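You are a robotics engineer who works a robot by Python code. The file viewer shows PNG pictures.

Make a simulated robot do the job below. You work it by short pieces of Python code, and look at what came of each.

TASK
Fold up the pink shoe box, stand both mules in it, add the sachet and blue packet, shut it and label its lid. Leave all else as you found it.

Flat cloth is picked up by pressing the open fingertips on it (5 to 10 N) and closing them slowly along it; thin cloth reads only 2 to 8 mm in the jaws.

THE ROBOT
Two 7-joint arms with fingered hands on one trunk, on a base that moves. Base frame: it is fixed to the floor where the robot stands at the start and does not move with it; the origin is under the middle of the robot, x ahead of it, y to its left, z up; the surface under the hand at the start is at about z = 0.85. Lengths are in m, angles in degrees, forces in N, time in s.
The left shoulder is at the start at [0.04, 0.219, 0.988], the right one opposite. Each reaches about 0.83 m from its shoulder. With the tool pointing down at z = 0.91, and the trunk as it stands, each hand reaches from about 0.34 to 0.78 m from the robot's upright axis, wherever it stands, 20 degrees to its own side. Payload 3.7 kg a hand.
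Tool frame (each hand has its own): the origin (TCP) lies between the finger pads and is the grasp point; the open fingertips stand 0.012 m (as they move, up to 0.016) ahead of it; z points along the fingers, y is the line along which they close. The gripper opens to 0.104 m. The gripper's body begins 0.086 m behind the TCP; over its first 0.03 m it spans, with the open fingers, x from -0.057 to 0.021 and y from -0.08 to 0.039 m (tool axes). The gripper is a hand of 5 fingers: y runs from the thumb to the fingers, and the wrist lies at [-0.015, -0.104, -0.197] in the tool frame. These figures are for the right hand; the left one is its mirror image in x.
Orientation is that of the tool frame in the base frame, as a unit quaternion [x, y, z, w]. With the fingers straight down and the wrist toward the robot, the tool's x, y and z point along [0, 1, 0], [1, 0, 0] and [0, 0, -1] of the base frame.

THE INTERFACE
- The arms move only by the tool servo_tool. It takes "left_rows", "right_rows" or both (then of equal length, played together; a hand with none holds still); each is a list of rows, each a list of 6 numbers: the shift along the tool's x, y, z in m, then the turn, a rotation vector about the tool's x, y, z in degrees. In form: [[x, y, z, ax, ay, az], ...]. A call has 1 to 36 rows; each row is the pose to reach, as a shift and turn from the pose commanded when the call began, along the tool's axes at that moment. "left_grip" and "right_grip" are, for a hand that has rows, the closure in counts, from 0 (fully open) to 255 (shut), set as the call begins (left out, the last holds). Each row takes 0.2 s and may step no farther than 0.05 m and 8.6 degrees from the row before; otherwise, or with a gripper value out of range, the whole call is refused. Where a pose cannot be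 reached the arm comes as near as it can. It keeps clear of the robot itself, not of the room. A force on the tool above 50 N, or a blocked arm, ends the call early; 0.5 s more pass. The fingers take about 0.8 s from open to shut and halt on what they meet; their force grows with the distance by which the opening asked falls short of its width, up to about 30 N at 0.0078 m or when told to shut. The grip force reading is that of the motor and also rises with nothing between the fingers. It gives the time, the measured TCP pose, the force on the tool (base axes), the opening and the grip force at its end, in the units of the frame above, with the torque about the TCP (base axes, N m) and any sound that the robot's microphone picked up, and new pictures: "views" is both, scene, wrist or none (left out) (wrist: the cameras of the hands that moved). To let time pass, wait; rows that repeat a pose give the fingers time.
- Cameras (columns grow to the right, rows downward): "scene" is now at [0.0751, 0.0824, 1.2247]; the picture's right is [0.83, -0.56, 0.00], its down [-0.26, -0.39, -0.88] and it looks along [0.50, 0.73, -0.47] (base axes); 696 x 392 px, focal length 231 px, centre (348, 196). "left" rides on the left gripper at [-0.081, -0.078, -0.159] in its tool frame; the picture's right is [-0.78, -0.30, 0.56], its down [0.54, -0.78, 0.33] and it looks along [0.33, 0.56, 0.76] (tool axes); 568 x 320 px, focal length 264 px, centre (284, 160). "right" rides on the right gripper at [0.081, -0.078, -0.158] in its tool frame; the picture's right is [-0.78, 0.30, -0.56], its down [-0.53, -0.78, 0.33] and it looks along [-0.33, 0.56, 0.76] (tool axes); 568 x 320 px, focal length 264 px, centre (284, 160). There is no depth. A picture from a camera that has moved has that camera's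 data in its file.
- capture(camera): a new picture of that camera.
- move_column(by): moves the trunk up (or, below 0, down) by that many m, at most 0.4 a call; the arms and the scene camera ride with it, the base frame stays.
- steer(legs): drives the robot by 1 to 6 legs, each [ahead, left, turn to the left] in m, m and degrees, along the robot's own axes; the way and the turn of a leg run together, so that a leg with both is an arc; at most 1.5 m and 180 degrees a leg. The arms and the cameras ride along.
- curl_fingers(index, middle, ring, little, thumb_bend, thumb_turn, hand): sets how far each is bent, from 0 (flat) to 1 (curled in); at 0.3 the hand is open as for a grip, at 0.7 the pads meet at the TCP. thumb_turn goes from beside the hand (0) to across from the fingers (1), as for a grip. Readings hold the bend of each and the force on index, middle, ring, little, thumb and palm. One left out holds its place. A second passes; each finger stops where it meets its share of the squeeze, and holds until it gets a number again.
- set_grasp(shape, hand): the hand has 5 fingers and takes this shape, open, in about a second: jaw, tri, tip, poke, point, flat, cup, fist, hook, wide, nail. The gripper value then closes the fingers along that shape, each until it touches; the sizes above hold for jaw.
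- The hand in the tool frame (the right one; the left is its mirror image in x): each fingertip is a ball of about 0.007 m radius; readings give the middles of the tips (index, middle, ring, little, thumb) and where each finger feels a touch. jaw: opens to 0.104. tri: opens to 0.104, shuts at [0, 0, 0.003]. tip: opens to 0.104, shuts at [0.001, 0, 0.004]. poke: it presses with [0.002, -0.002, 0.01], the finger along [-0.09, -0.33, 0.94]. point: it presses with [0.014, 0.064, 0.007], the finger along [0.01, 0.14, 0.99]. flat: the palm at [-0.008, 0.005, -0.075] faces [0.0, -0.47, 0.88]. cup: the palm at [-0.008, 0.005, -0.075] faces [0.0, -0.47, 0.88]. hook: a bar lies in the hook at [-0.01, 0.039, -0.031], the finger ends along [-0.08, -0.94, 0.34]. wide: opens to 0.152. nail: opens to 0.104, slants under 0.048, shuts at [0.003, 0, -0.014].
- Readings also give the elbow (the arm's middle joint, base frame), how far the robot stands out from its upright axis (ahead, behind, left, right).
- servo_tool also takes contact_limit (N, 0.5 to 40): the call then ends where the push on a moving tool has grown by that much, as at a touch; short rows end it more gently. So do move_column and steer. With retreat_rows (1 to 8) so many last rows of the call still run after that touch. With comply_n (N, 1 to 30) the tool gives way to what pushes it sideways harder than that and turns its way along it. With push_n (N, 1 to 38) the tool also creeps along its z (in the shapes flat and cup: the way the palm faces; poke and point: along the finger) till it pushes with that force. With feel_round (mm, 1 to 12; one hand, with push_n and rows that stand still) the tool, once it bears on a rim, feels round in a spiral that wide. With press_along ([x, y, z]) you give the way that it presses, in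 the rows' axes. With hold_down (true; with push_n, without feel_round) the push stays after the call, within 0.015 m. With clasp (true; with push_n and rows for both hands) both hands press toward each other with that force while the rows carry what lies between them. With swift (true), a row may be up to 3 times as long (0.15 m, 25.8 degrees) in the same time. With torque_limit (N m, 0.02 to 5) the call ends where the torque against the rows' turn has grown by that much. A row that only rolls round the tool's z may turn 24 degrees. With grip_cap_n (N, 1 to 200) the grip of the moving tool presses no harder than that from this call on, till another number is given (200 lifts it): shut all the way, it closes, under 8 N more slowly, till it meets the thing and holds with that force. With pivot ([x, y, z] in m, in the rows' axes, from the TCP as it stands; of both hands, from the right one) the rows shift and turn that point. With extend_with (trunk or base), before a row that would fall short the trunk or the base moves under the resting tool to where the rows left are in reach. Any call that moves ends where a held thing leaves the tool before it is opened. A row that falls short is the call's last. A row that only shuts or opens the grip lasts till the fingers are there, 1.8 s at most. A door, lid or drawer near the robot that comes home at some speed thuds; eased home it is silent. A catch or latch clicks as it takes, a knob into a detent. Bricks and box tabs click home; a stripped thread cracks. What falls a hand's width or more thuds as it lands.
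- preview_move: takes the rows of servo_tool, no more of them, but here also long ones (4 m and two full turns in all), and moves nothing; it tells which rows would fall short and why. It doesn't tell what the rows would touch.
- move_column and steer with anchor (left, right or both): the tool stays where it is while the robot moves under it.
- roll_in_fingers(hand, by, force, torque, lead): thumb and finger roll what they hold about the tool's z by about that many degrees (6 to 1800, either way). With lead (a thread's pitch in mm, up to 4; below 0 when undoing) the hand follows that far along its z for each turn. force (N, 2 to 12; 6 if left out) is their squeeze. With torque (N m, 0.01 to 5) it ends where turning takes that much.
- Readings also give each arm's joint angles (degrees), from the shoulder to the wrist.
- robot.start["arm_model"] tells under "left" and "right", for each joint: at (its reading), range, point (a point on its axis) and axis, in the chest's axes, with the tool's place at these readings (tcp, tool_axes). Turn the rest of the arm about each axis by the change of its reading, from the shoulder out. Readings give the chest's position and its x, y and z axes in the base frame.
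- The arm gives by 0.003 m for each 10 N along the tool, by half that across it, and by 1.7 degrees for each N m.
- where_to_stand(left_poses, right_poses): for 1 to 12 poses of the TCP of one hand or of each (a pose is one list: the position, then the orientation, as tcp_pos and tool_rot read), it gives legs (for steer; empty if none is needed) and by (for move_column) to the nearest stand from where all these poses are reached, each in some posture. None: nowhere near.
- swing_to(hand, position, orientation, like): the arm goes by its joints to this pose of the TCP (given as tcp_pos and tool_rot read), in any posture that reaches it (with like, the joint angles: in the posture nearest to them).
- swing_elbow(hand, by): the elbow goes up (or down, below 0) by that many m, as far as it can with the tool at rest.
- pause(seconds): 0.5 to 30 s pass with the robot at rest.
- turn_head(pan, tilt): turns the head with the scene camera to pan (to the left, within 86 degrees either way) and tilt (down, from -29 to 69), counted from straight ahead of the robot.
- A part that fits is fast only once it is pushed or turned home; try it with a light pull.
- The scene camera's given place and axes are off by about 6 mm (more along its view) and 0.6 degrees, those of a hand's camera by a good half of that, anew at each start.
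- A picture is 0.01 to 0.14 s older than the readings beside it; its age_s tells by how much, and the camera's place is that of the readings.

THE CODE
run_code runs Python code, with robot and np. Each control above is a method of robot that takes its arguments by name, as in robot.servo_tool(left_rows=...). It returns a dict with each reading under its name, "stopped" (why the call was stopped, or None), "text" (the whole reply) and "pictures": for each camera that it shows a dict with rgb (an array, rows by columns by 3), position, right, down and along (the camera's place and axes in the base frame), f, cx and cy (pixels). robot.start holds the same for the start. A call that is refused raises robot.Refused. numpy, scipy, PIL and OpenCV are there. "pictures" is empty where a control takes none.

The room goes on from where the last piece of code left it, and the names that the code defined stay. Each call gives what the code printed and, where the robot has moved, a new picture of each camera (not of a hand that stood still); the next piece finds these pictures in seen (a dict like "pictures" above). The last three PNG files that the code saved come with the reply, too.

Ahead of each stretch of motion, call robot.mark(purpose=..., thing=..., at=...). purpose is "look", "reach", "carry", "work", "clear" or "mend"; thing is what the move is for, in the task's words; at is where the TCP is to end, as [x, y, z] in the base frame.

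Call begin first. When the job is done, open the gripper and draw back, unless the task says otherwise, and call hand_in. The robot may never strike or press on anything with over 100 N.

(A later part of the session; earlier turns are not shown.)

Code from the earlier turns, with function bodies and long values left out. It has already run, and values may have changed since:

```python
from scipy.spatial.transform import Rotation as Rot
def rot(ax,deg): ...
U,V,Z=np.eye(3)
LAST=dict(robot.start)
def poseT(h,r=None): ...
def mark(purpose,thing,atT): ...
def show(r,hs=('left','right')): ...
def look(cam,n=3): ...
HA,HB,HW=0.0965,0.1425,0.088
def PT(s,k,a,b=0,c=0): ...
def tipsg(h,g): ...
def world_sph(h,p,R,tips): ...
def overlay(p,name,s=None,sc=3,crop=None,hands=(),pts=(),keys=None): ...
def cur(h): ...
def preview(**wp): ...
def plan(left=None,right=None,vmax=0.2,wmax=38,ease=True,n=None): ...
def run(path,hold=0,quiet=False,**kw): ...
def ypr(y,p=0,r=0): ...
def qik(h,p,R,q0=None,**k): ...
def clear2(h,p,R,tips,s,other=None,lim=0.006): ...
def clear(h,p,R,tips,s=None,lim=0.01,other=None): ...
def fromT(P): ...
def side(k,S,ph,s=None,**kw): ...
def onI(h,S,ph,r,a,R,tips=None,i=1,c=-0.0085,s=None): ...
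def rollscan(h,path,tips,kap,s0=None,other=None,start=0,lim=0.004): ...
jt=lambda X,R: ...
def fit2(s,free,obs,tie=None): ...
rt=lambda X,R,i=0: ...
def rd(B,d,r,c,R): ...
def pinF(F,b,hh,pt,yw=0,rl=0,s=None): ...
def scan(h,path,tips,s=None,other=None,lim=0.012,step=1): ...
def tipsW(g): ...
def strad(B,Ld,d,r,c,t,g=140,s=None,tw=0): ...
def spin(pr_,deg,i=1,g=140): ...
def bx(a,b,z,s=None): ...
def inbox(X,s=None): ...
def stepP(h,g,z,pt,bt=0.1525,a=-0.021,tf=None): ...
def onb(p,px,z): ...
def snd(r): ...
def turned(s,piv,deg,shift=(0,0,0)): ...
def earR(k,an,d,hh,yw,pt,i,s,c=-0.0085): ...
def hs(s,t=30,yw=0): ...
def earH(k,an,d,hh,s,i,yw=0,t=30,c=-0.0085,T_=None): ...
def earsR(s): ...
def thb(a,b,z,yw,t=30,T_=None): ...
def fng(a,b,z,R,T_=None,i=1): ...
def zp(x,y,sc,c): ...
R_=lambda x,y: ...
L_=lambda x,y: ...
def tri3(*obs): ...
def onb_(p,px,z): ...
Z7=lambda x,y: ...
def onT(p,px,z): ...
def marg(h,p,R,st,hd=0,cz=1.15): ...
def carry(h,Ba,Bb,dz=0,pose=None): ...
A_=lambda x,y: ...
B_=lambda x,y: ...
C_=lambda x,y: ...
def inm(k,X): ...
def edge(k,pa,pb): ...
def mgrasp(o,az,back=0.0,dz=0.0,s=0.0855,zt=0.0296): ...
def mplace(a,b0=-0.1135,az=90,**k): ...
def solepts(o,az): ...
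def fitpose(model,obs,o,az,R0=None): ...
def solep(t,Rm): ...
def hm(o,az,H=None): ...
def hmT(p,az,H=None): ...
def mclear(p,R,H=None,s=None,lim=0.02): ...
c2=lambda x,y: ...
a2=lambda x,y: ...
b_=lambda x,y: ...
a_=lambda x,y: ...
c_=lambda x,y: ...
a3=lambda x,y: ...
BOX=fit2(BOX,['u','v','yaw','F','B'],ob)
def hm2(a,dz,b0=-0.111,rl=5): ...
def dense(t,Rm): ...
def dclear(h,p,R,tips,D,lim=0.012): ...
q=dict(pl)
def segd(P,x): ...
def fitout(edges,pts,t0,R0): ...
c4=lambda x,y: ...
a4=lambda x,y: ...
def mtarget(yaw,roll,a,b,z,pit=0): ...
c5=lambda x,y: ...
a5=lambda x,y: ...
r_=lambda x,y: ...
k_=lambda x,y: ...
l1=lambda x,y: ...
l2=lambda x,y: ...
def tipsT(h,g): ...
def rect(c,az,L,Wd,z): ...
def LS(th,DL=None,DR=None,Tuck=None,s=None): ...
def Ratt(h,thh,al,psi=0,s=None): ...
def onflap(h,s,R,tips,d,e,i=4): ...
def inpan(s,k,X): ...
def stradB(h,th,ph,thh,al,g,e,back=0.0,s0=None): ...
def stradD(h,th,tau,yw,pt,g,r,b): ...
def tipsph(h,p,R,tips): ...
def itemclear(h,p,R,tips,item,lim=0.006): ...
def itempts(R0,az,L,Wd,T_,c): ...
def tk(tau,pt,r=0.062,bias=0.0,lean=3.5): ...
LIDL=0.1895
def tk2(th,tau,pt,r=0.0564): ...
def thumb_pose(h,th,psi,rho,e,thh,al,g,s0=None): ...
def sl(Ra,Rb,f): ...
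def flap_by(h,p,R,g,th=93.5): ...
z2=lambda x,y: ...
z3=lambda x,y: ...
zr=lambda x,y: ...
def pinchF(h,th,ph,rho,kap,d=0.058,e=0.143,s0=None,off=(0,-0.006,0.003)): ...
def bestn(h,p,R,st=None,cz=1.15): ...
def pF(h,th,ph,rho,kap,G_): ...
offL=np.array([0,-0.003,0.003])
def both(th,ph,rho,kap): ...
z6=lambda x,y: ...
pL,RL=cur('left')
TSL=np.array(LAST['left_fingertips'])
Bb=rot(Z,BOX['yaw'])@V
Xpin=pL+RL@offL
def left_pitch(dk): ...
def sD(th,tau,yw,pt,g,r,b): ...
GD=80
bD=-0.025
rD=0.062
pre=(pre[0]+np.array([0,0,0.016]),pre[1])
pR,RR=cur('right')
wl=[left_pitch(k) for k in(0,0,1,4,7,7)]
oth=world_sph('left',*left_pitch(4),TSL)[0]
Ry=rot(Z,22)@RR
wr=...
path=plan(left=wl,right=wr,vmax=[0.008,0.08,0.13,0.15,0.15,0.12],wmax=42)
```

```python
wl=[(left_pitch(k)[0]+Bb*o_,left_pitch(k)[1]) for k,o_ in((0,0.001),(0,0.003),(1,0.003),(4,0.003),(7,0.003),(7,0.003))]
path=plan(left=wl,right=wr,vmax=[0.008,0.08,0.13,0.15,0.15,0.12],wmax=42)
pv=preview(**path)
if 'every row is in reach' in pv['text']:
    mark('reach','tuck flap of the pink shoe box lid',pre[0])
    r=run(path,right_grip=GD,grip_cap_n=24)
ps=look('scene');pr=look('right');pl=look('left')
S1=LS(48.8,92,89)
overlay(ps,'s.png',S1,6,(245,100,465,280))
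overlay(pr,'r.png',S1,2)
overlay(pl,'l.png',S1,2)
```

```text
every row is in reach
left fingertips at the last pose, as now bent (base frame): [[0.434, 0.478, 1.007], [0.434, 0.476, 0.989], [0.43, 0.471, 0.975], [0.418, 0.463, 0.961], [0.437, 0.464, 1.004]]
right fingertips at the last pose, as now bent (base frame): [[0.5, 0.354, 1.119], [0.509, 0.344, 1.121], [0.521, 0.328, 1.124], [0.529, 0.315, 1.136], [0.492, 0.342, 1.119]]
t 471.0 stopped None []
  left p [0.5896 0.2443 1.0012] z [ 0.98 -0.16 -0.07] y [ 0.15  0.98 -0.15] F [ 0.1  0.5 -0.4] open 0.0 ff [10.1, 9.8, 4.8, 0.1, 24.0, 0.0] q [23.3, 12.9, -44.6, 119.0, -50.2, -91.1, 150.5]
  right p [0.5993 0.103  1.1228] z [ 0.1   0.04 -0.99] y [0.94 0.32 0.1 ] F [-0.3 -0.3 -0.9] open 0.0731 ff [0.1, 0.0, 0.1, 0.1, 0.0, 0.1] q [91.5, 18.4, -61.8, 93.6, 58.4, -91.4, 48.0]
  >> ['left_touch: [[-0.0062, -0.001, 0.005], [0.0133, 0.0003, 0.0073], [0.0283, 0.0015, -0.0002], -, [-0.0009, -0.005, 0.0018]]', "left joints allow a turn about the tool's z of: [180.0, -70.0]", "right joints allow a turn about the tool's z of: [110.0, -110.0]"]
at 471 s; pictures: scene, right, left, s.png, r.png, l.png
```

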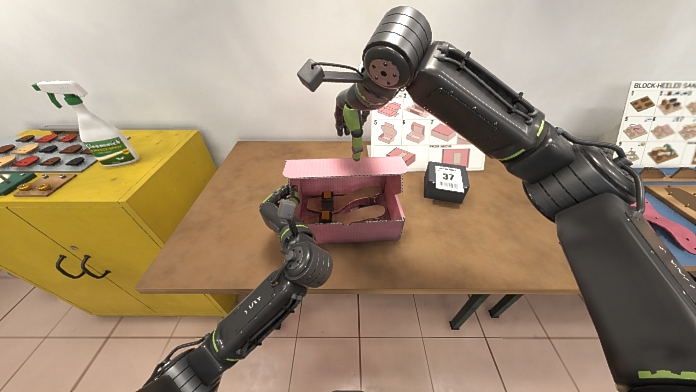

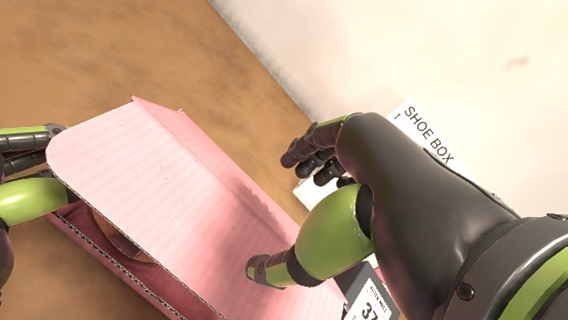

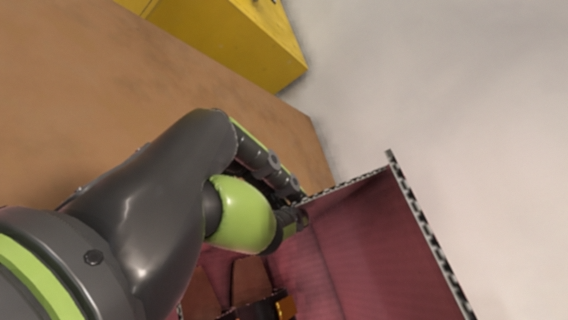

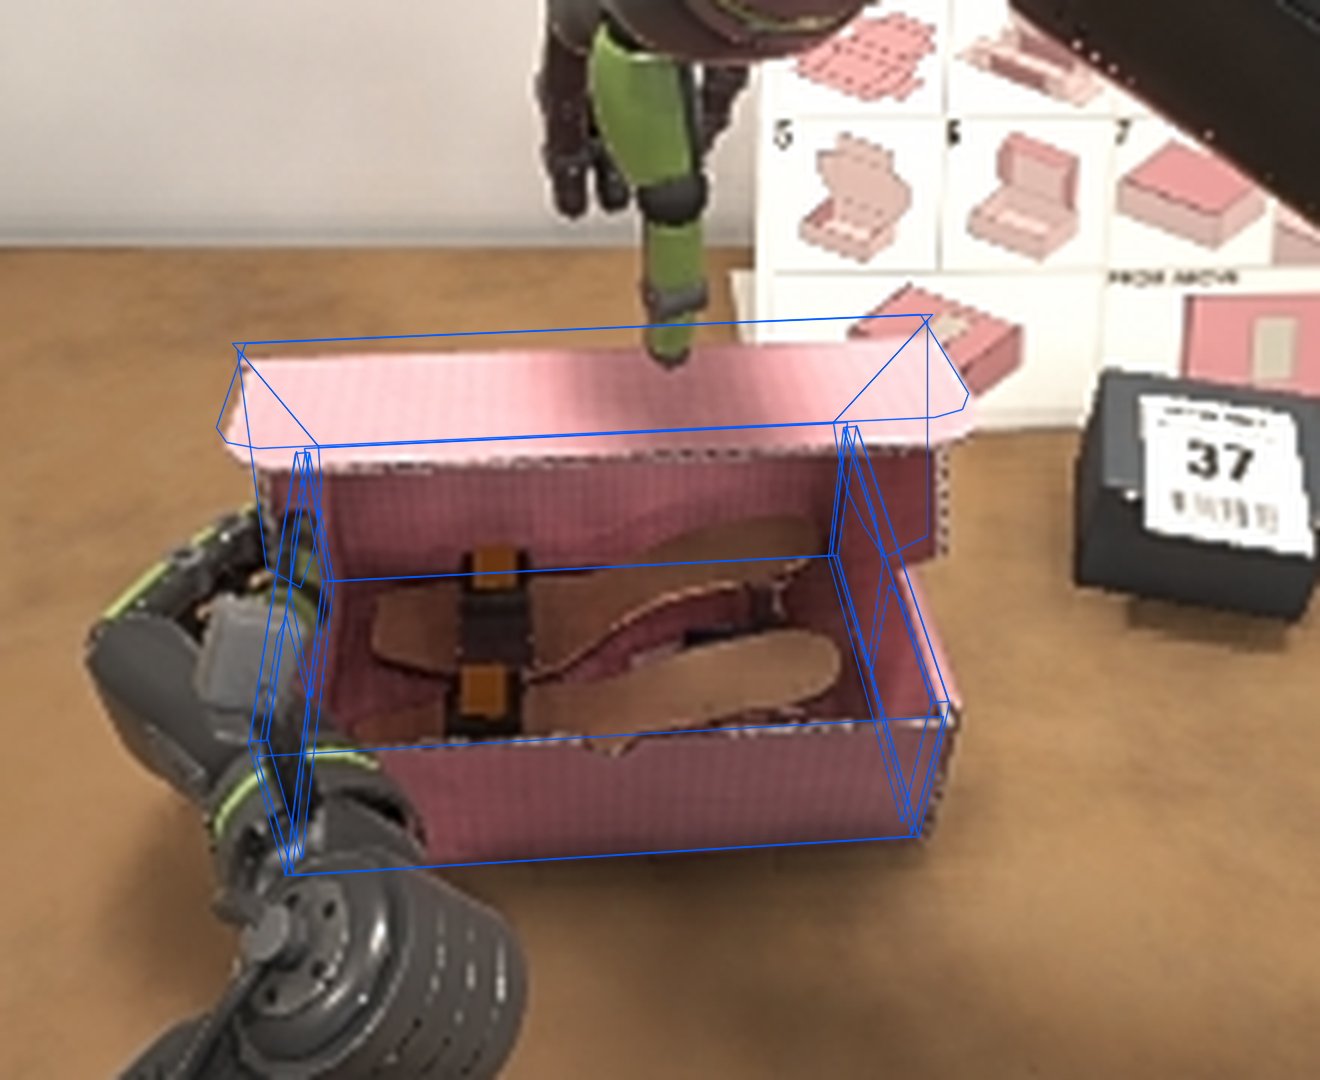

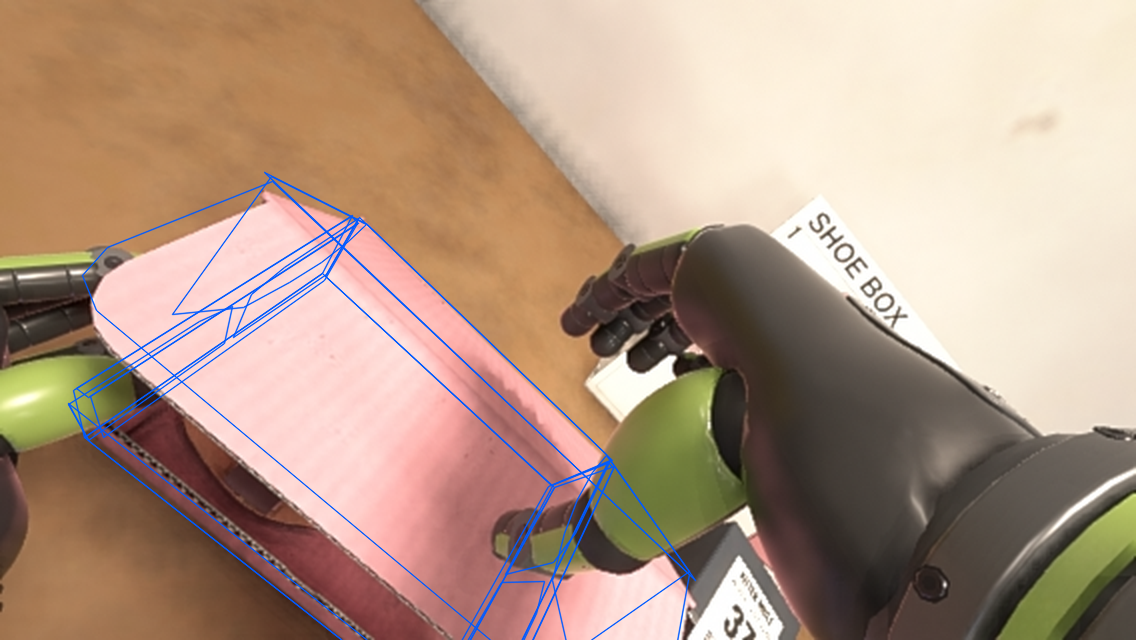

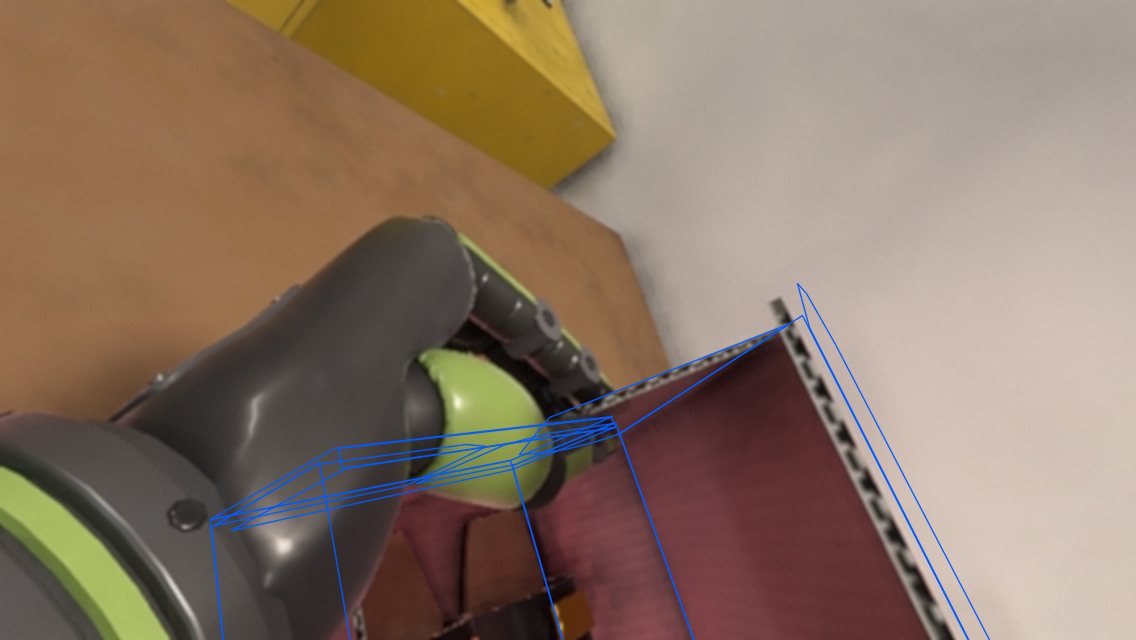

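```python
obs=[(ps,z6(243,360),'Lid',(LIDL,0.1315,-0.001)),(ps,z6(934,338),'Lid',(LIDL,-0.1315,-0.001)),(ps,z6(300,469),'Tuck',(0.081,-0.1,0.081,0.1)),(ps,z6(900,446),'Tuck',(0.081,-0.1,0.081,0.1)),
 (ps,z6(450,744),'F',(HW,-0.1,HW,0.1)),(ps,z6(950,718),'F',(HW,-0.139)),(ps,z6(922,838),'F',(0,-0.141)),(ps,z6(500,866),'F',(0,-0.1,0,0.1)),(ps,z6(611,748),'F',(HW-0.006,0)),(ps,z6(943,556),'DR',(0.08,0.154)),
 (pr,z2(264,191),'Lid',(LIDL,0.1315,-0.001)),(pr,z2(140,380),'Tuck',(0.081,-0.1,0.081,0.1)),(pr,z2(425,630),'Tuck',(0.081,-0.1,0.081,0.1)),(pr,z2(130,440),'F',(HW,-0.1,HW,0.1)),(pr,z2(355,630),'F',(HW,-0.1,HW,0.1)),(pr,z2(480,335),'Lid',(0,-0.1,0,0.1)),
 (pl,z2(936,630),'Tuck',(0.081,-0.1,0.081,0.1)),(pl,z2(810,365),'Tuck',(0.081,-0.1,0.081,0.1)),(pl,z2(360,625),'F',(HW,-0.1,HW,0.1))]
S1=fit2(LS(47,95,86),['u','v','yaw','Lid','Tuck','DR'],obs);print(180-S1['B']-S1['Lid'])
overlay(ps,'s.png',None,14,(370,150,430,245))
overlay(pr,'r.png',S1,2)
overlay(ps,'s2.png',S1,6,(245,100,465,280))
p,R=poseT('right');print(inpan(S1,'Tuck',p+R@np.array(LAST['right_fingertips'][4])),LAST['right_fingertips'],tipsg('right',GD))
```

```text
{'u': 0.6401, 'v': 0.114, 'yaw': 2.6384, 'Lid': 47.5001, 'Tuck': 35.7243, 'DR': 86.271} res [ 0.3  0.5  1.9  1.1 -0.4  0.5 -0.7 -0.2  0.7 -0.4  0.7 -1.3 -0.5 -0.8  0.1  1.1 -1.3  0.8 -1.5 -1.4  0.3  1.1 -1.2 -0.6  1.3  1.3]
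45.418239002539224
[ 0.0566 -0.0211 -0.0299] [[0.0063, 0.0432, 0.0036], [-0.0112, 0.0427, 0.0045], [-0.0287, 0.0432, -0.0008], [-0.0428, 0.0424, -0.0135], [0.0, -0.0439, 0.0038]] [[ 0.006   0.0427  0.0033]
 [-0.011   0.0427  0.004 ]
 [-0.0277  0.0437  0.    ]
 [-0.0427  0.0423 -0.0168]
 [ 0.     -0.0437  0.0023]]
at 471 s; pictures: s.png, r.png, s2.png
```

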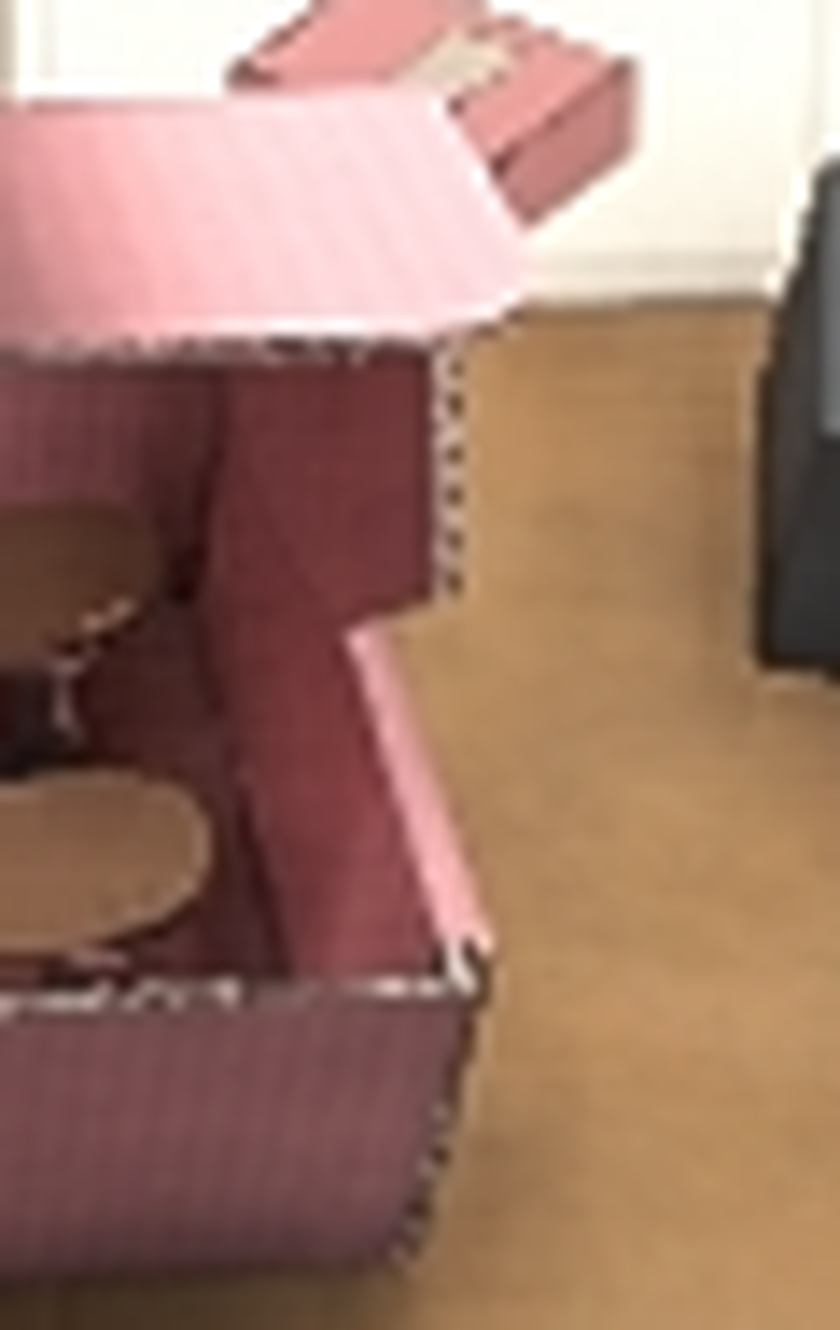

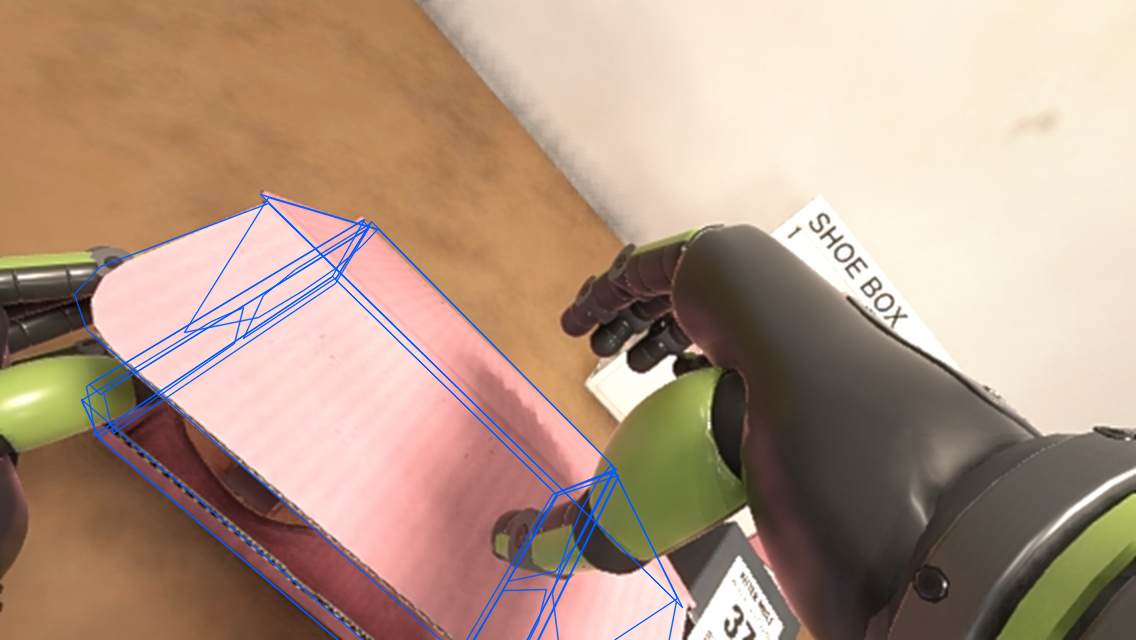

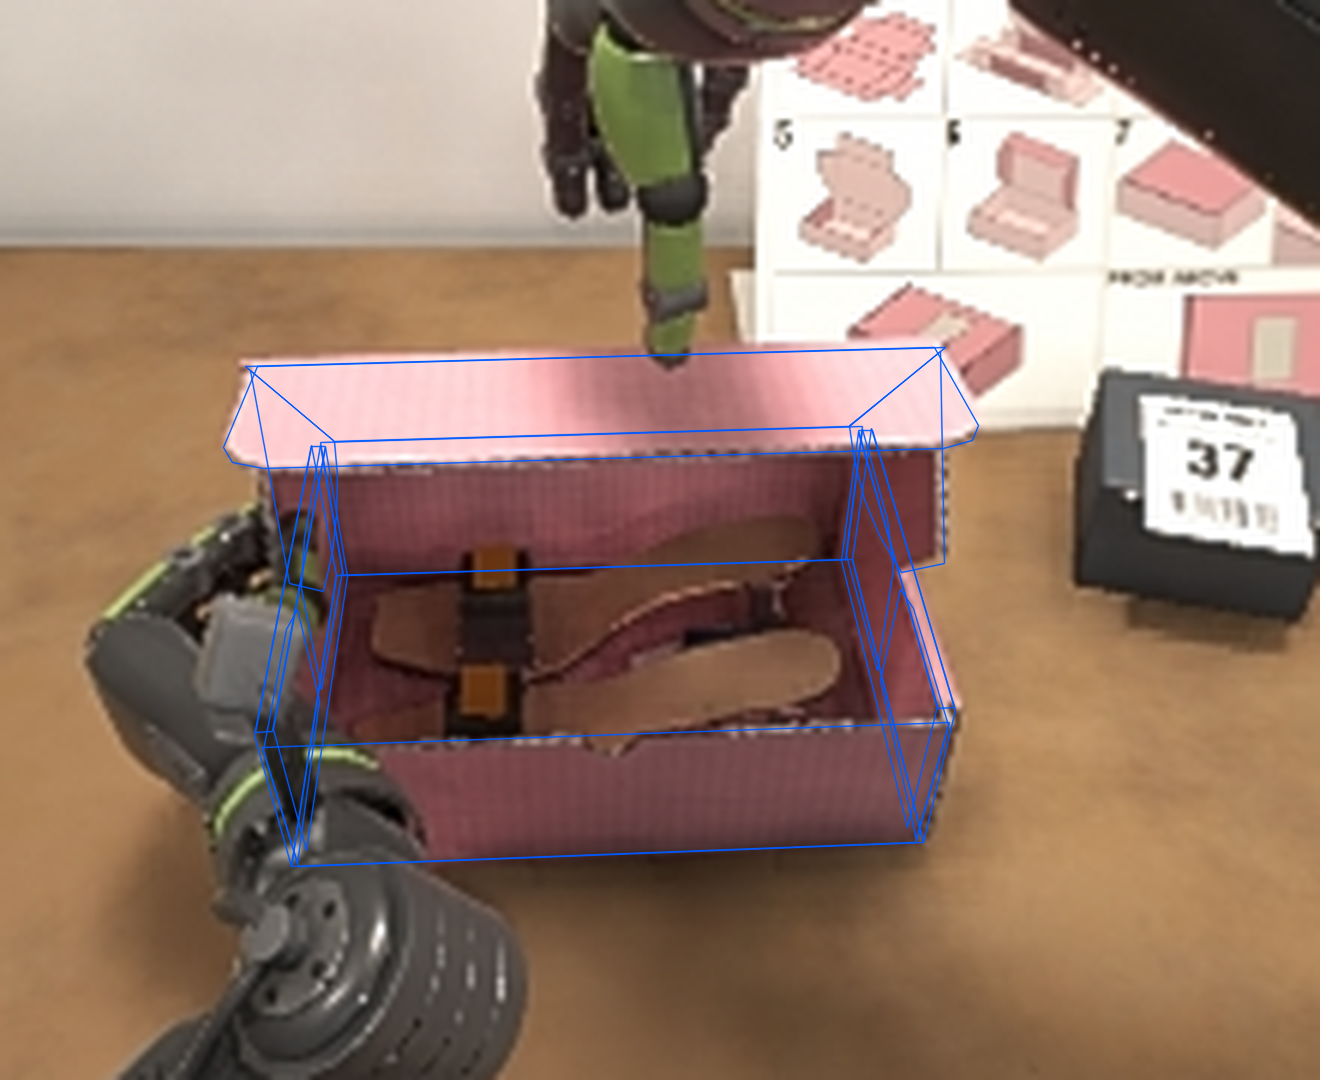

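```python
BOX.update(u=0.640,v=0.1143,yaw=2.8,Lid=180-BOX['B']-46.4,Tuck=38,DL=92,DR=88)
TSL=np.array(LAST['left_fingertips']);pl_,Rl_=poseT('left')
for tau in(80,85,90):print(tau,{k:v for k,v in clear('left',pl_,Rl_,TSL,LS(46.4,Tuck=tau),0.025).items() if k.endswith('Tuck')})
print([inpan(BOX,'Lid',pl_+Rl_@t).round(4) for t in TSL])
bD=-0.02
arc=[]
for th,tau,pt,r_ in[(46.4,38,6,0.064),(46.4,55,9,0.063),(46.2,70,12,0.062),(46,86,16,0.061)]:
    p,R,tp=stradD('right',th,tau,15,pt,GD,r_,bD);arc.append((p,R));print(p.round(4),tp[0],tp[1],bestn('right',p,R))
path=plan(right=arc,vmax=0.05,wmax=30)
pv=preview(**path)
if 'every row is in reach' in pv['text']:
    mark('work','tuck flap of the pink shoe box lid',arc[-1][0])
    r=run(path,hold=1);show(r,['left'])
ps=look('scene');pr=look('right');pl=look('left')
S1=LS(46,92,88,86)
overlay(ps,'s.png',S1,6,(245,100,465,280))
overlay(pr,'r.png',S1,2)
overlay(pl,'l.png',S1,2)
```

```text
80 {'thumb>Tuck': 10}
85 {'thumb>Tuck': 5}
90 {'thumb>Tuck': 1}
[array([0.144 , 0.1352, 0.0556]), array([0.1336, 0.1349, 0.0697]), array([0.126 , 0.1337, 0.0834]), array([0.1261, 0.1305, 0.103 ]), array([0.1449, 0.1232, 0.0611])]
[0.5904 0.103  1.1022] [ 0.195  0.008 -0.032] [ 0.191 -0.008 -0.035] 32
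[0.5886 0.1028 1.0857] [ 0.186  0.008 -0.021] [ 0.182 -0.008 -0.023] 34
[0.591  0.1028 1.0713] [ 0.175  0.008 -0.014] [ 0.172 -0.009 -0.017] 39
[0.5976 0.1029 1.0583] [ 0.164  0.007 -0.012] [ 0.16  -0.009 -0.015] 36
every row is in reach
right fingertips at the last pose, as now bent (base frame): [[0.527, 0.381, 1.066], [0.538, 0.368, 1.066], [0.549, 0.355, 1.07], [0.557, 0.341, 1.083], [0.469, 0.32, 1.043]]
t 473.1 stopped None []
  right p [0.5993 0.1033 1.0601] z [ 0.26  0.08 -0.96] y [0.92 0.29 0.27] F [-0.9  0.1  4.7] open 0.0701 ff [0.0, 0.0, 0.0, 0.1, 4.1, 0.0] q [81.8, 23.6, -66.6, 106.8, 42.5, -83.8, 57.3]
  >> ['left_touch: [[-0.0061, -0.0013, 0.0053], [0.0097, 0.001, 0.0051], [0.0275, 0.0014, 0.0005], -, [-0.0011, -0.0044, 0.0017]]', 'right_touch: [-, -, -, -, [-0.0041, -0.0447, 0.0094]]', "right joints allow a turn about the tool's z of: [140.0, -190.0]"]
t 473.1 stopped None []
  left p [0.5913 0.2453 1.0003] z [ 0.98 -0.16 -0.07] y [ 0.15  0.98 -0.15] F [ 1.5  0.3 -1. ] open 0.0 ff [11.2, 7.6, 5.0, 0.1, 22.9, 0.0] q [23.5, 13.5, -45.1, 118.7, -50.0, -91.2, 151.4]
at 473 s; pictures: scene, right, s.png, r.png, l.png
```

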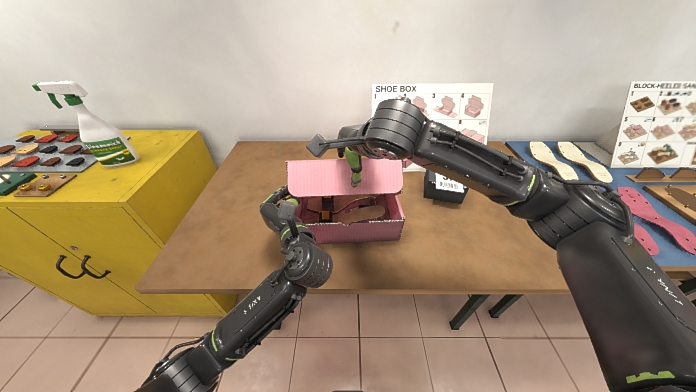

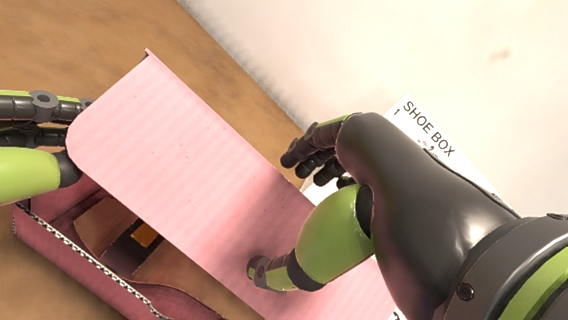

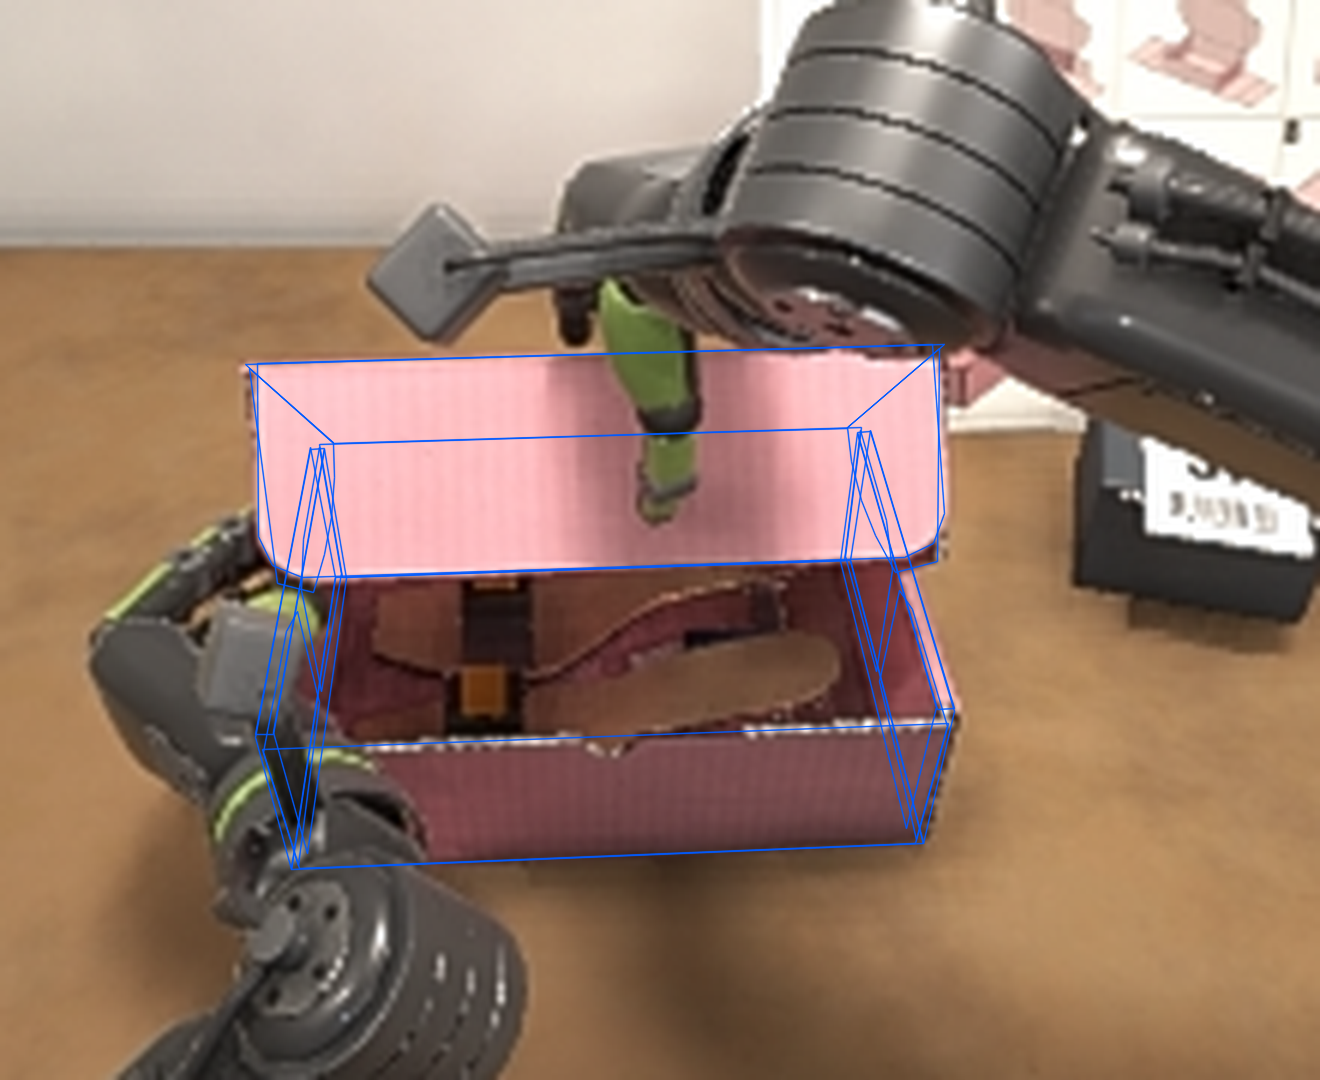

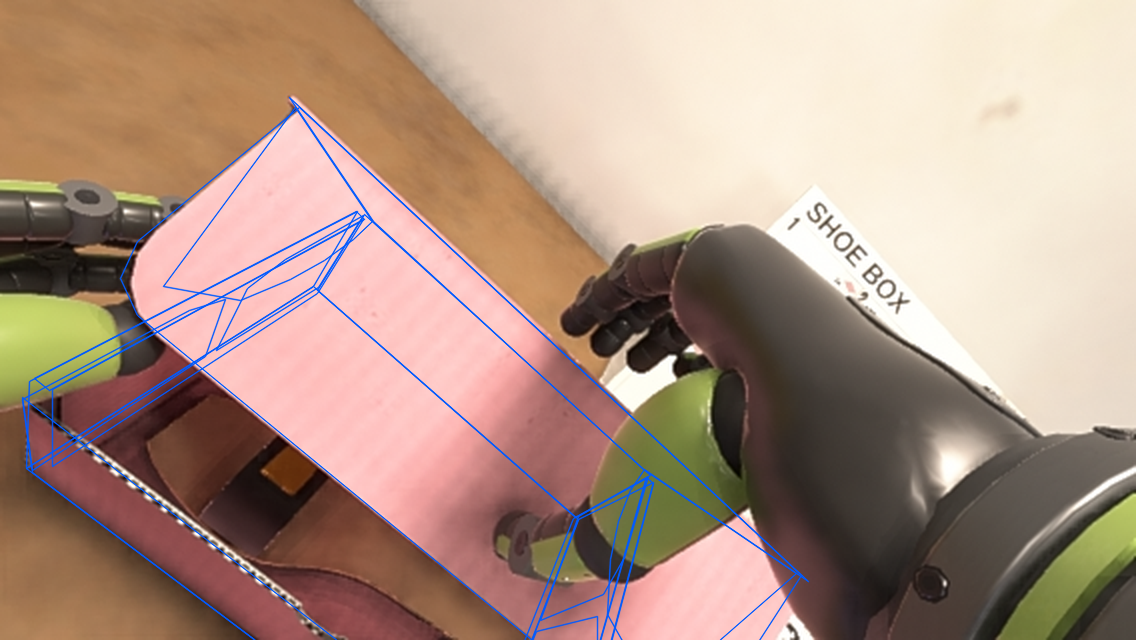

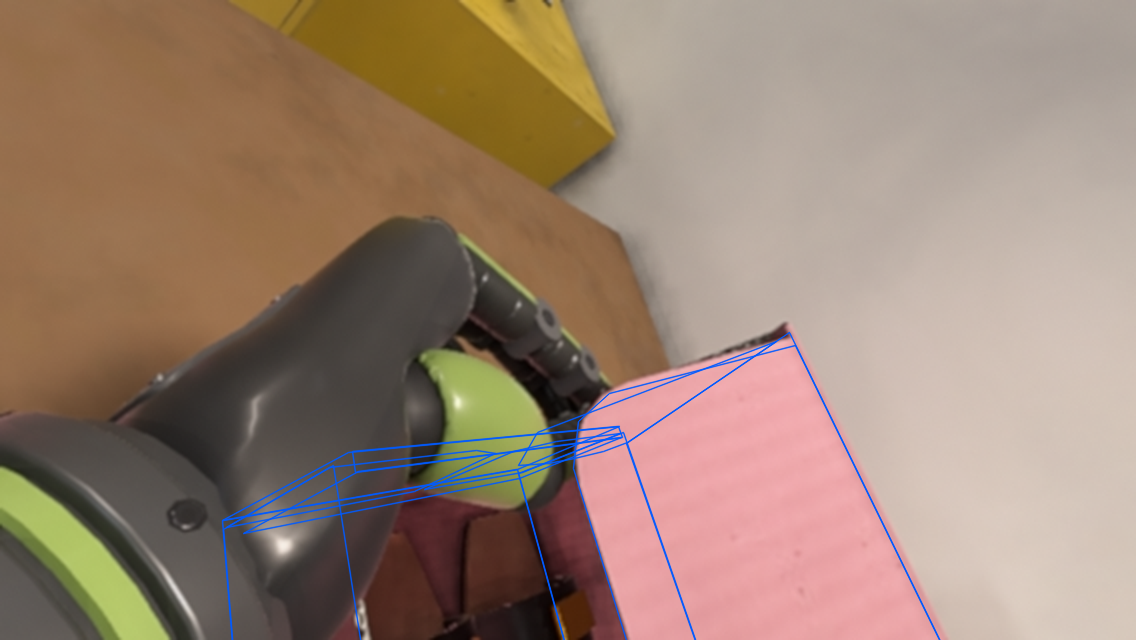

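```python
from scipy.optimize import brentq
def sDc(th,tau,r_,yw=15,nn=-0.008,g=None):
    g=GD if g is None else g
    f=lambda pt:max(t[2] for t in stradD('right',th,tau,yw,pt,g,r_,bD)[2][:2])-nn
    pt=brentq(f,-20,70);p,R,tp=stradD('right',th,tau,yw,pt,g,r_,bD);return p,R,pt,tp
print(LAST['right_fingertips'])
for a in[(46,86,0.061),(44,98,0.061),(40,107,0.06),(34,108,0.06),(28,108,0.06),(21.5,105,0.056)]:
    p,R,pt,tp=sDc(*a);s=LS(a[0],90,90,a[1]);print(a,p.round(4),round(pt,1),tp[0],bestn('right',p,R),clear('right',p,R,tipsg('right',GD),s,0.008),inbox(PT(s,'Tuck',0.081,0)).round(4))
pL,RL=cur('left');RWL=ypr(-65,25);pWL=np.array([0.635,0.315,1.04])
Ry=rot(Z,-22)@RL
wl=[(pL+np.array([-0.002,0.001,-0.001]),RL),(pL+np.array([-0.032,0.014,0.0]),rot(Z,-8)@RL),(np.array([0.562,0.305,1.012]),sl(Ry,RWL,0.08)),(np.array([0.585,0.335,1.04]),sl(Ry,RWL,0.42)),(pWL,RWL)]
hold=cur('right')
wr=[hold,hold,hold,sDc(44,98,0.061,nn=-0.009)[:2],sDc(38,107,0.06)[:2]]
path=plan(left=wl,right=wr,vmax=[0.008,0.08,0.13,0.15,0.15],wmax=42)
oth=world_sph('right',*hold,LAST['right_fingertips'])[0]
scan('left',path,tipsg('left',150),LS(46,90,88,88),other=oth,lim=0.02)
pv=preview(**path)
```

```text
[[0.0063, 0.0432, 0.0036], [-0.0112, 0.0427, 0.0045], [-0.0287, 0.0432, -0.0008], [-0.0428, 0.0424, -0.0135], [-0.0006, -0.0436, 0.0021]]
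(46, 86, 0.061) [0.5986 0.1033 1.0546] 11.0 [ 0.157  0.008 -0.008] 41 {'idx_tip>Lid': 0, 'mid_tip>Lid': 3, 'thumb_tip>Tuck': 1} [-0.0927 -0.      0.1721]
(44, 98, 0.061) [0.6029 0.1033 1.0403] 13.7 [ 0.146  0.008 -0.008] 39 {'idx_tip>Lid': 0, 'mid_tip>Lid': 2, 'thumb_tip>Tuck': 1} [-0.0829 -0.      0.154 ]
(40, 107, 0.06) [0.605  0.1033 1.0246] 16.0 [ 0.134  0.007 -0.008] 37 {'idx_tip>Lid': 0, 'mid_tip>Lid': 3, 'thumb_tip>Tuck': 0} [-0.0758 -0.      0.1351]
(34, 108, 0.06) [0.5983 0.1026 1.0088] 20.9 [ 0.132  0.007 -0.008] 32 {'idx_tip>Lid': 0, 'mid_tip>Lid': 2, 'ring_tip>Lid': 8, 'thumb_tip>Tuck': 1} [-0.0784  0.      0.116 ]
(28, 108, 0.06) [0.5924 0.1019 0.9929] 25.9 [ 0.131  0.006 -0.008] 28 {'idx_tip>Lid': 0, 'mid_tip>Lid': 1, 'ring_tip>Lid': 6, 'thumb_tip>Tuck': 1} [-0.0804  0.      0.0971]
(21.5, 105, 0.056) [0.5864 0.1013 0.9782] 28.8 [ 0.131  0.006 -0.008] 26 {'idx_tip>Lid': 0, 'mid_tip>Lid': 1, 'ring_tip>Lid': 6, 'thumb_tip>Tuck': 0} [-0.0845  0.      0.0769]
0 [0.589 0.246 1.003] {'thumb>Tuck': 0, 'mid_tip>DL': 20, 'ring_tip>DL': 19, 'thumb_tip>DL': 18, 'lit_tip>SL': 15, 'lit_tip>TL': 15} (array([ 19.,  11., -41., 120., -52., -86., 149.]), 23)
1 [0.587 0.247 1.002] {'thumb>Tuck': 1, 'thumb_tip>DL': 17, 'lit_tip>SL': 16, 'lit_tip>TL': 16} (array([ 19.,  11., -41., 120., -52., -86., 149.]), 23)
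2 [0.572 0.251 1.003] {'thumb>Tuck': 3, 'thumb_tip>Tuck': 9, 'thumb_tip>DL': 14} (array([ 13.,  10., -36., 125., -51., -80., 144.]), 18)
3 [0.557 0.259 1.003] {'thumb>Tuck': 13, 'thumb_tip>Tuck': 7, 'thumb_tip>DL': 17} (array([  9.,  14., -34., 130., -47., -77., 142.]), 13)
4 [0.558 0.273 1.005] {'thumb_tip>Tuck': 15, 'thumb_tip>DL': 17} (array([  8.,  24., -31., 133., -37., -71., 143.]), 10)
5 [0.56  0.294 1.009] {} (array([  6.,  35., -25., 135., -26., -61., 143.]), 9)
6 [0.563 0.307 1.013] {} (array([  5.,  44., -21., 133., -18., -51., 144.]), 10)
7 [0.566 0.315 1.018] {} (array([  5.,  52., -20., 131., -16., -42., 144.]), 12)
8 [0.57  0.323 1.025] {} (array([  3.,  55., -15., 129.,  -9., -33., 135.]), 15)
9 [0.574 0.329 1.032] {} (array([  6.,  62., -17., 126.,  -8., -25., 136.]), 18)
10 [0.579 0.333 1.037] {} (array([ 12.,  68., -23., 122., -12., -17., 139.]), 22)
11 [0.584 0.335 1.04 ] {} (array([ 15.,  70., -24., 118.,   4.,  -9., 120.]), 26)
12 [0.589 0.335 1.04 ] {} (array([ 30.,  74., -39., 113., -34.,  -2., 156.]), 15)
13 [0.594 0.335 1.04 ] {} (array([ 38.,  74., -46., 109., -26.,   6., 144.]), 27)
14 [0.599 0.334 1.04 ] {} (array([ 47.,  73., -53., 105., -29.,  14., 142.]), 29)
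15 [0.604 0.334 1.04 ] {} (array([ 56.,  72., -60., 100., -31.,  21., 139.]), 32)
16 [0.609 0.332 1.04 ] {} (array([ 64.,  70., -65.,  96., -33.,  28., 137.]), 35)
17 [0.615 0.33  1.04 ] {} (array([ 70.,  67., -70.,  92., -36.,  35., 134.]), 38)
18 [0.62  0.327 1.04 ] {} (array([ 76.,  64., -73.,  87., -39.,  41., 131.]), 40)
19 [0.626 0.323 1.04 ] {} (array([ 80.,  61., -75.,  83., -42.,  47., 128.]), 43)
20 [0.632 0.318 1.04 ] {} (array([ 83.,  57., -76.,  80., -46.,  52., 125.]), 46)
21 [0.635 0.315 1.04 ] {} (array([ 84.,  56., -76.,  78., -48.,  55., 124.]), 47)
every row is in reach
left fingertips at the last pose, as now bent (base frame): [[0.443, 0.546, 1.037], [0.454, 0.557, 1.039], [0.466, 0.572, 1.042], [0.467, 0.589, 1.051], [0.439, 0.558, 1.033]]
right fingertips at the last pose, as now bent (base frame): [[0.531, 0.383, 1.029], [0.542, 0.37, 1.029], [0.553, 0.357, 1.032], [0.56, 0.343, 1.045], [0.473, 0.322, 1.004]]
at 473 s; pictures: scene
```

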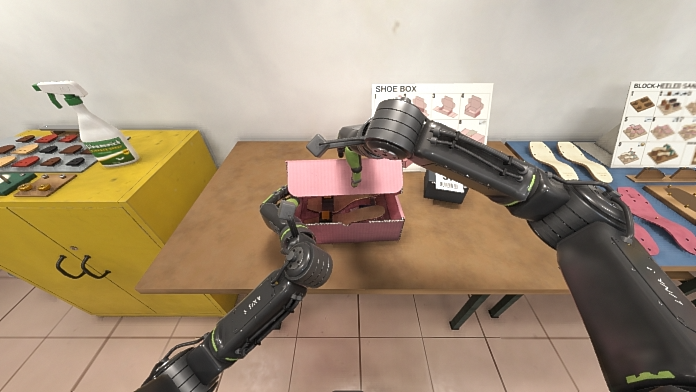

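```python
RWL=ypr(-40,15);pWL=np.array([0.625,0.325,1.05])
Rmid=ypr(-15,5)
wl=[(pL+np.array([-0.002,0.001,-0.004]),RL),(pL+np.array([-0.030,0.014,-0.005]),rot(Z,-8)@RL),(np.array([0.568,0.305,1.008]),sl(Ry,Rmid,0.10)),(np.array([0.598,0.335,1.04]),sl(Ry,Rmid,0.5)),(np.array([0.615,0.333,1.048]),sl(sl(Ry,Rmid,0.8),RWL,0.25)),(pWL,RWL)]
wr=[hold,hold,hold,sDc(44,99,0.061,nn=-0.009)[:2],sDc(37,108,0.06)[:2],sDc(29,108,0.06)[:2]]
path=plan(left=wl,right=wr,vmax=[0.01,0.08,0.13,0.15,0.15,0.15],wmax=40)
for i in range(len(path['left'])):
    oth=world_sph('right',*path['right'][i],LAST['right_fingertips'])[0]
    q=qik('left',*path['left'][i],q if i else None)
    print(i,path['left'][i][0].round(3),path['right'][i][0].round(3),clear2('left',*path['left'][i],tipsg('left',150),LS(46,90,88,86),oth,0.015),q.round(0))
pv=preview(**path)
```

```text
0 [0.589 0.246 1.002] [0.598 0.103 1.058] {'thumb>Tuck': 2, 'lit_tip>SL': 15, 'lit_tip>TL': 15} [ 19.  11. -41. 120. -52. -86. 149.]
1 [0.588 0.246 1.   ] [0.598 0.103 1.058] {'thumb>Tuck': 4, 'lit_tip>SL': 14, 'lit_tip>TL': 14} [ 19.  11. -41. 120. -52. -86. 149.]
2 [0.586 0.247 0.999] [0.598 0.103 1.058] {'thumb>Tuck': 6, 'lit_tip>SL': 14, 'lit_tip>TL': 14} [ 18.  12. -40. 120. -52. -85. 149.]
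3 [0.568 0.253 0.998] [0.598 0.103 1.058] {'thumb>Tuck': 9, 'thumb_tip>Tuck': 13, 'thumb_tip>DL': 13} [ 11.  11. -35. 126. -51. -78. 144.]
4 [0.559 0.262 0.998] [0.598 0.103 1.058] {'thumb_tip>Tuck': 14, 'thumb_tip>DL': 13} [  8.  15. -32. 131. -45. -74. 142.]
5 [0.561 0.279 1.001] [0.598 0.103 1.058] {'thumb_tip>DL': 14} [  8.  25. -29. 134. -32. -70. 140.]
6 [0.565 0.297 1.005] [0.598 0.103 1.058] {} [  8.  36. -24. 135. -18. -63. 138.]
7 [0.57  0.308 1.01 ] [0.598 0.103 1.058] {} [ 10.  44. -21. 134.  -8. -58. 135.]
8 [0.574 0.316 1.015] [0.598 0.103 1.057] {} [ 14.  52. -22. 133.   1. -56. 131.]
9 [0.58  0.323 1.022] [0.6   0.103 1.054] {} [ 19.  59. -25. 131.  10. -53. 126.]
10 [0.586 0.329 1.029] [0.601 0.103 1.05 ] {} [ 28.  65. -32. 129.  18. -50. 120.]
11 [0.592 0.333 1.035] [0.602 0.103 1.046] {} [ 34.  66. -33. 126.  29. -49. 108.]
12 [0.597 0.335 1.039] [0.603 0.103 1.042] {} [ 40.  67. -35. 123.  38. -50.  95.]
13 [0.601 0.335 1.041] [0.603 0.103 1.038] {} [ 46.  67. -39. 121.  45. -51.  84.]
14 [0.604 0.335 1.043] [0.603 0.103 1.034] {} [ 52.  66. -42. 118.  52. -52.  73.]
15 [0.607 0.334 1.045] [0.603 0.103 1.029] {} [ 57.  65. -45. 115.  58. -54.  62.]
16 [0.61  0.334 1.046] [0.603 0.103 1.024] {} [ 62.  64. -49. 112.  62. -56.  52.]
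17 [0.613 0.333 1.047] [0.602 0.103 1.019] {} [ 67.  62. -52. 109.  66. -59.  43.]
18 [0.616 0.333 1.048] [0.602 0.103 1.014] {} [ 70.  60. -54. 106.  70. -60.  33.]
19 [0.619 0.331 1.049] [0.6   0.103 1.009] {} [ 71.  60. -55. 104.  75. -58.  22.]
20 [0.621 0.329 1.05 ] [0.598 0.102 1.004] {} [ 73.  59. -57. 101.  80. -57.  11.]
21 [0.624 0.326 1.05 ] [0.595 0.102 0.998] {} [ 75.  58. -58.  98.  86. -57.   0.]
22 [0.625 0.325 1.05 ] [0.593 0.102 0.996] {} [ 76.  58. -59.  97.  88. -58.  -4.]
every row is in reach
left fingertips at the last pose, as now bent (base frame): [[0.433, 0.552, 1.046], [0.438, 0.566, 1.048], [0.443, 0.584, 1.051], [0.439, 0.6, 1.062], [0.423, 0.561, 1.044]]
right fingertips at the last pose, as now bent (base frame): [[0.522, 0.377, 1.011], [0.533, 0.364, 1.011], [0.544, 0.351, 1.014], [0.55, 0.336, 1.026], [0.467, 0.319, 0.975]]
at 473 s; pictures: scene
```

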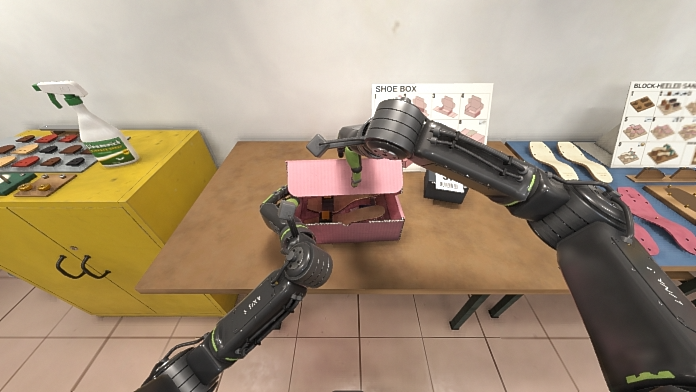

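```python
mark('work','lid and tuck flap of the pink shoe box',wr[-1][0])
r=run(path,left_grip=150);print(r['right_fingertips'])
ps=look('scene');pr=look('right');pl=look('left')
S1=LS(29,89,89,107)
overlay(ps,'s.png',S1,6,(245,100,465,280))
overlay(pr,'r.png',S1,2)
overlay(pl,'l.png',S1,2)
```

```text
t 478.3 stopped None []
  left p [0.626  0.3232 1.0485] z [ 0.2  -0.16 -0.97] y [ 0.74 -0.62  0.26] F [0.4 0.5 0.1] open 0.0434 ff [0.0, 0.0, 0.0, 0.0, 0.0, 0.0] q [71.3, 55.1, -52.4, 96.8, 84.1, -61.0, -3.8]
  right p [0.594  0.104  0.9979] z [ 0.41  0.14 -0.9 ] y [0.86 0.27 0.43] F [ 0.9 -0.3  3.1] open 0.0701 ff [2.0, 0.9, 0.2, 0.0, 2.8, 0.0] q [70.6, 28.3, -72.7, 115.4, 21.2, -75.3, 65.6]
  >> ['right_touch: [[0.0068, 0.0376, 0.0073], [-0.0098, 0.0366, 0.0073], -, -, [-0.0004, -0.0376, 0.0072]]', "left joints allow a turn about the tool's z of: [140.0, -190.0]", "right joints allow a turn about the tool's z of: [50.0, -220.0]"]
[[0.0063, 0.0432, 0.0036], [-0.0113, 0.0413, 0.0039], [-0.0281, 0.0357, -0.0002], [-0.0428, 0.0376, -0.0121], [0.0016, -0.0432, 0.0022]]
at 478 s; pictures: scene, right, left, s.png, r.png, l.png
```

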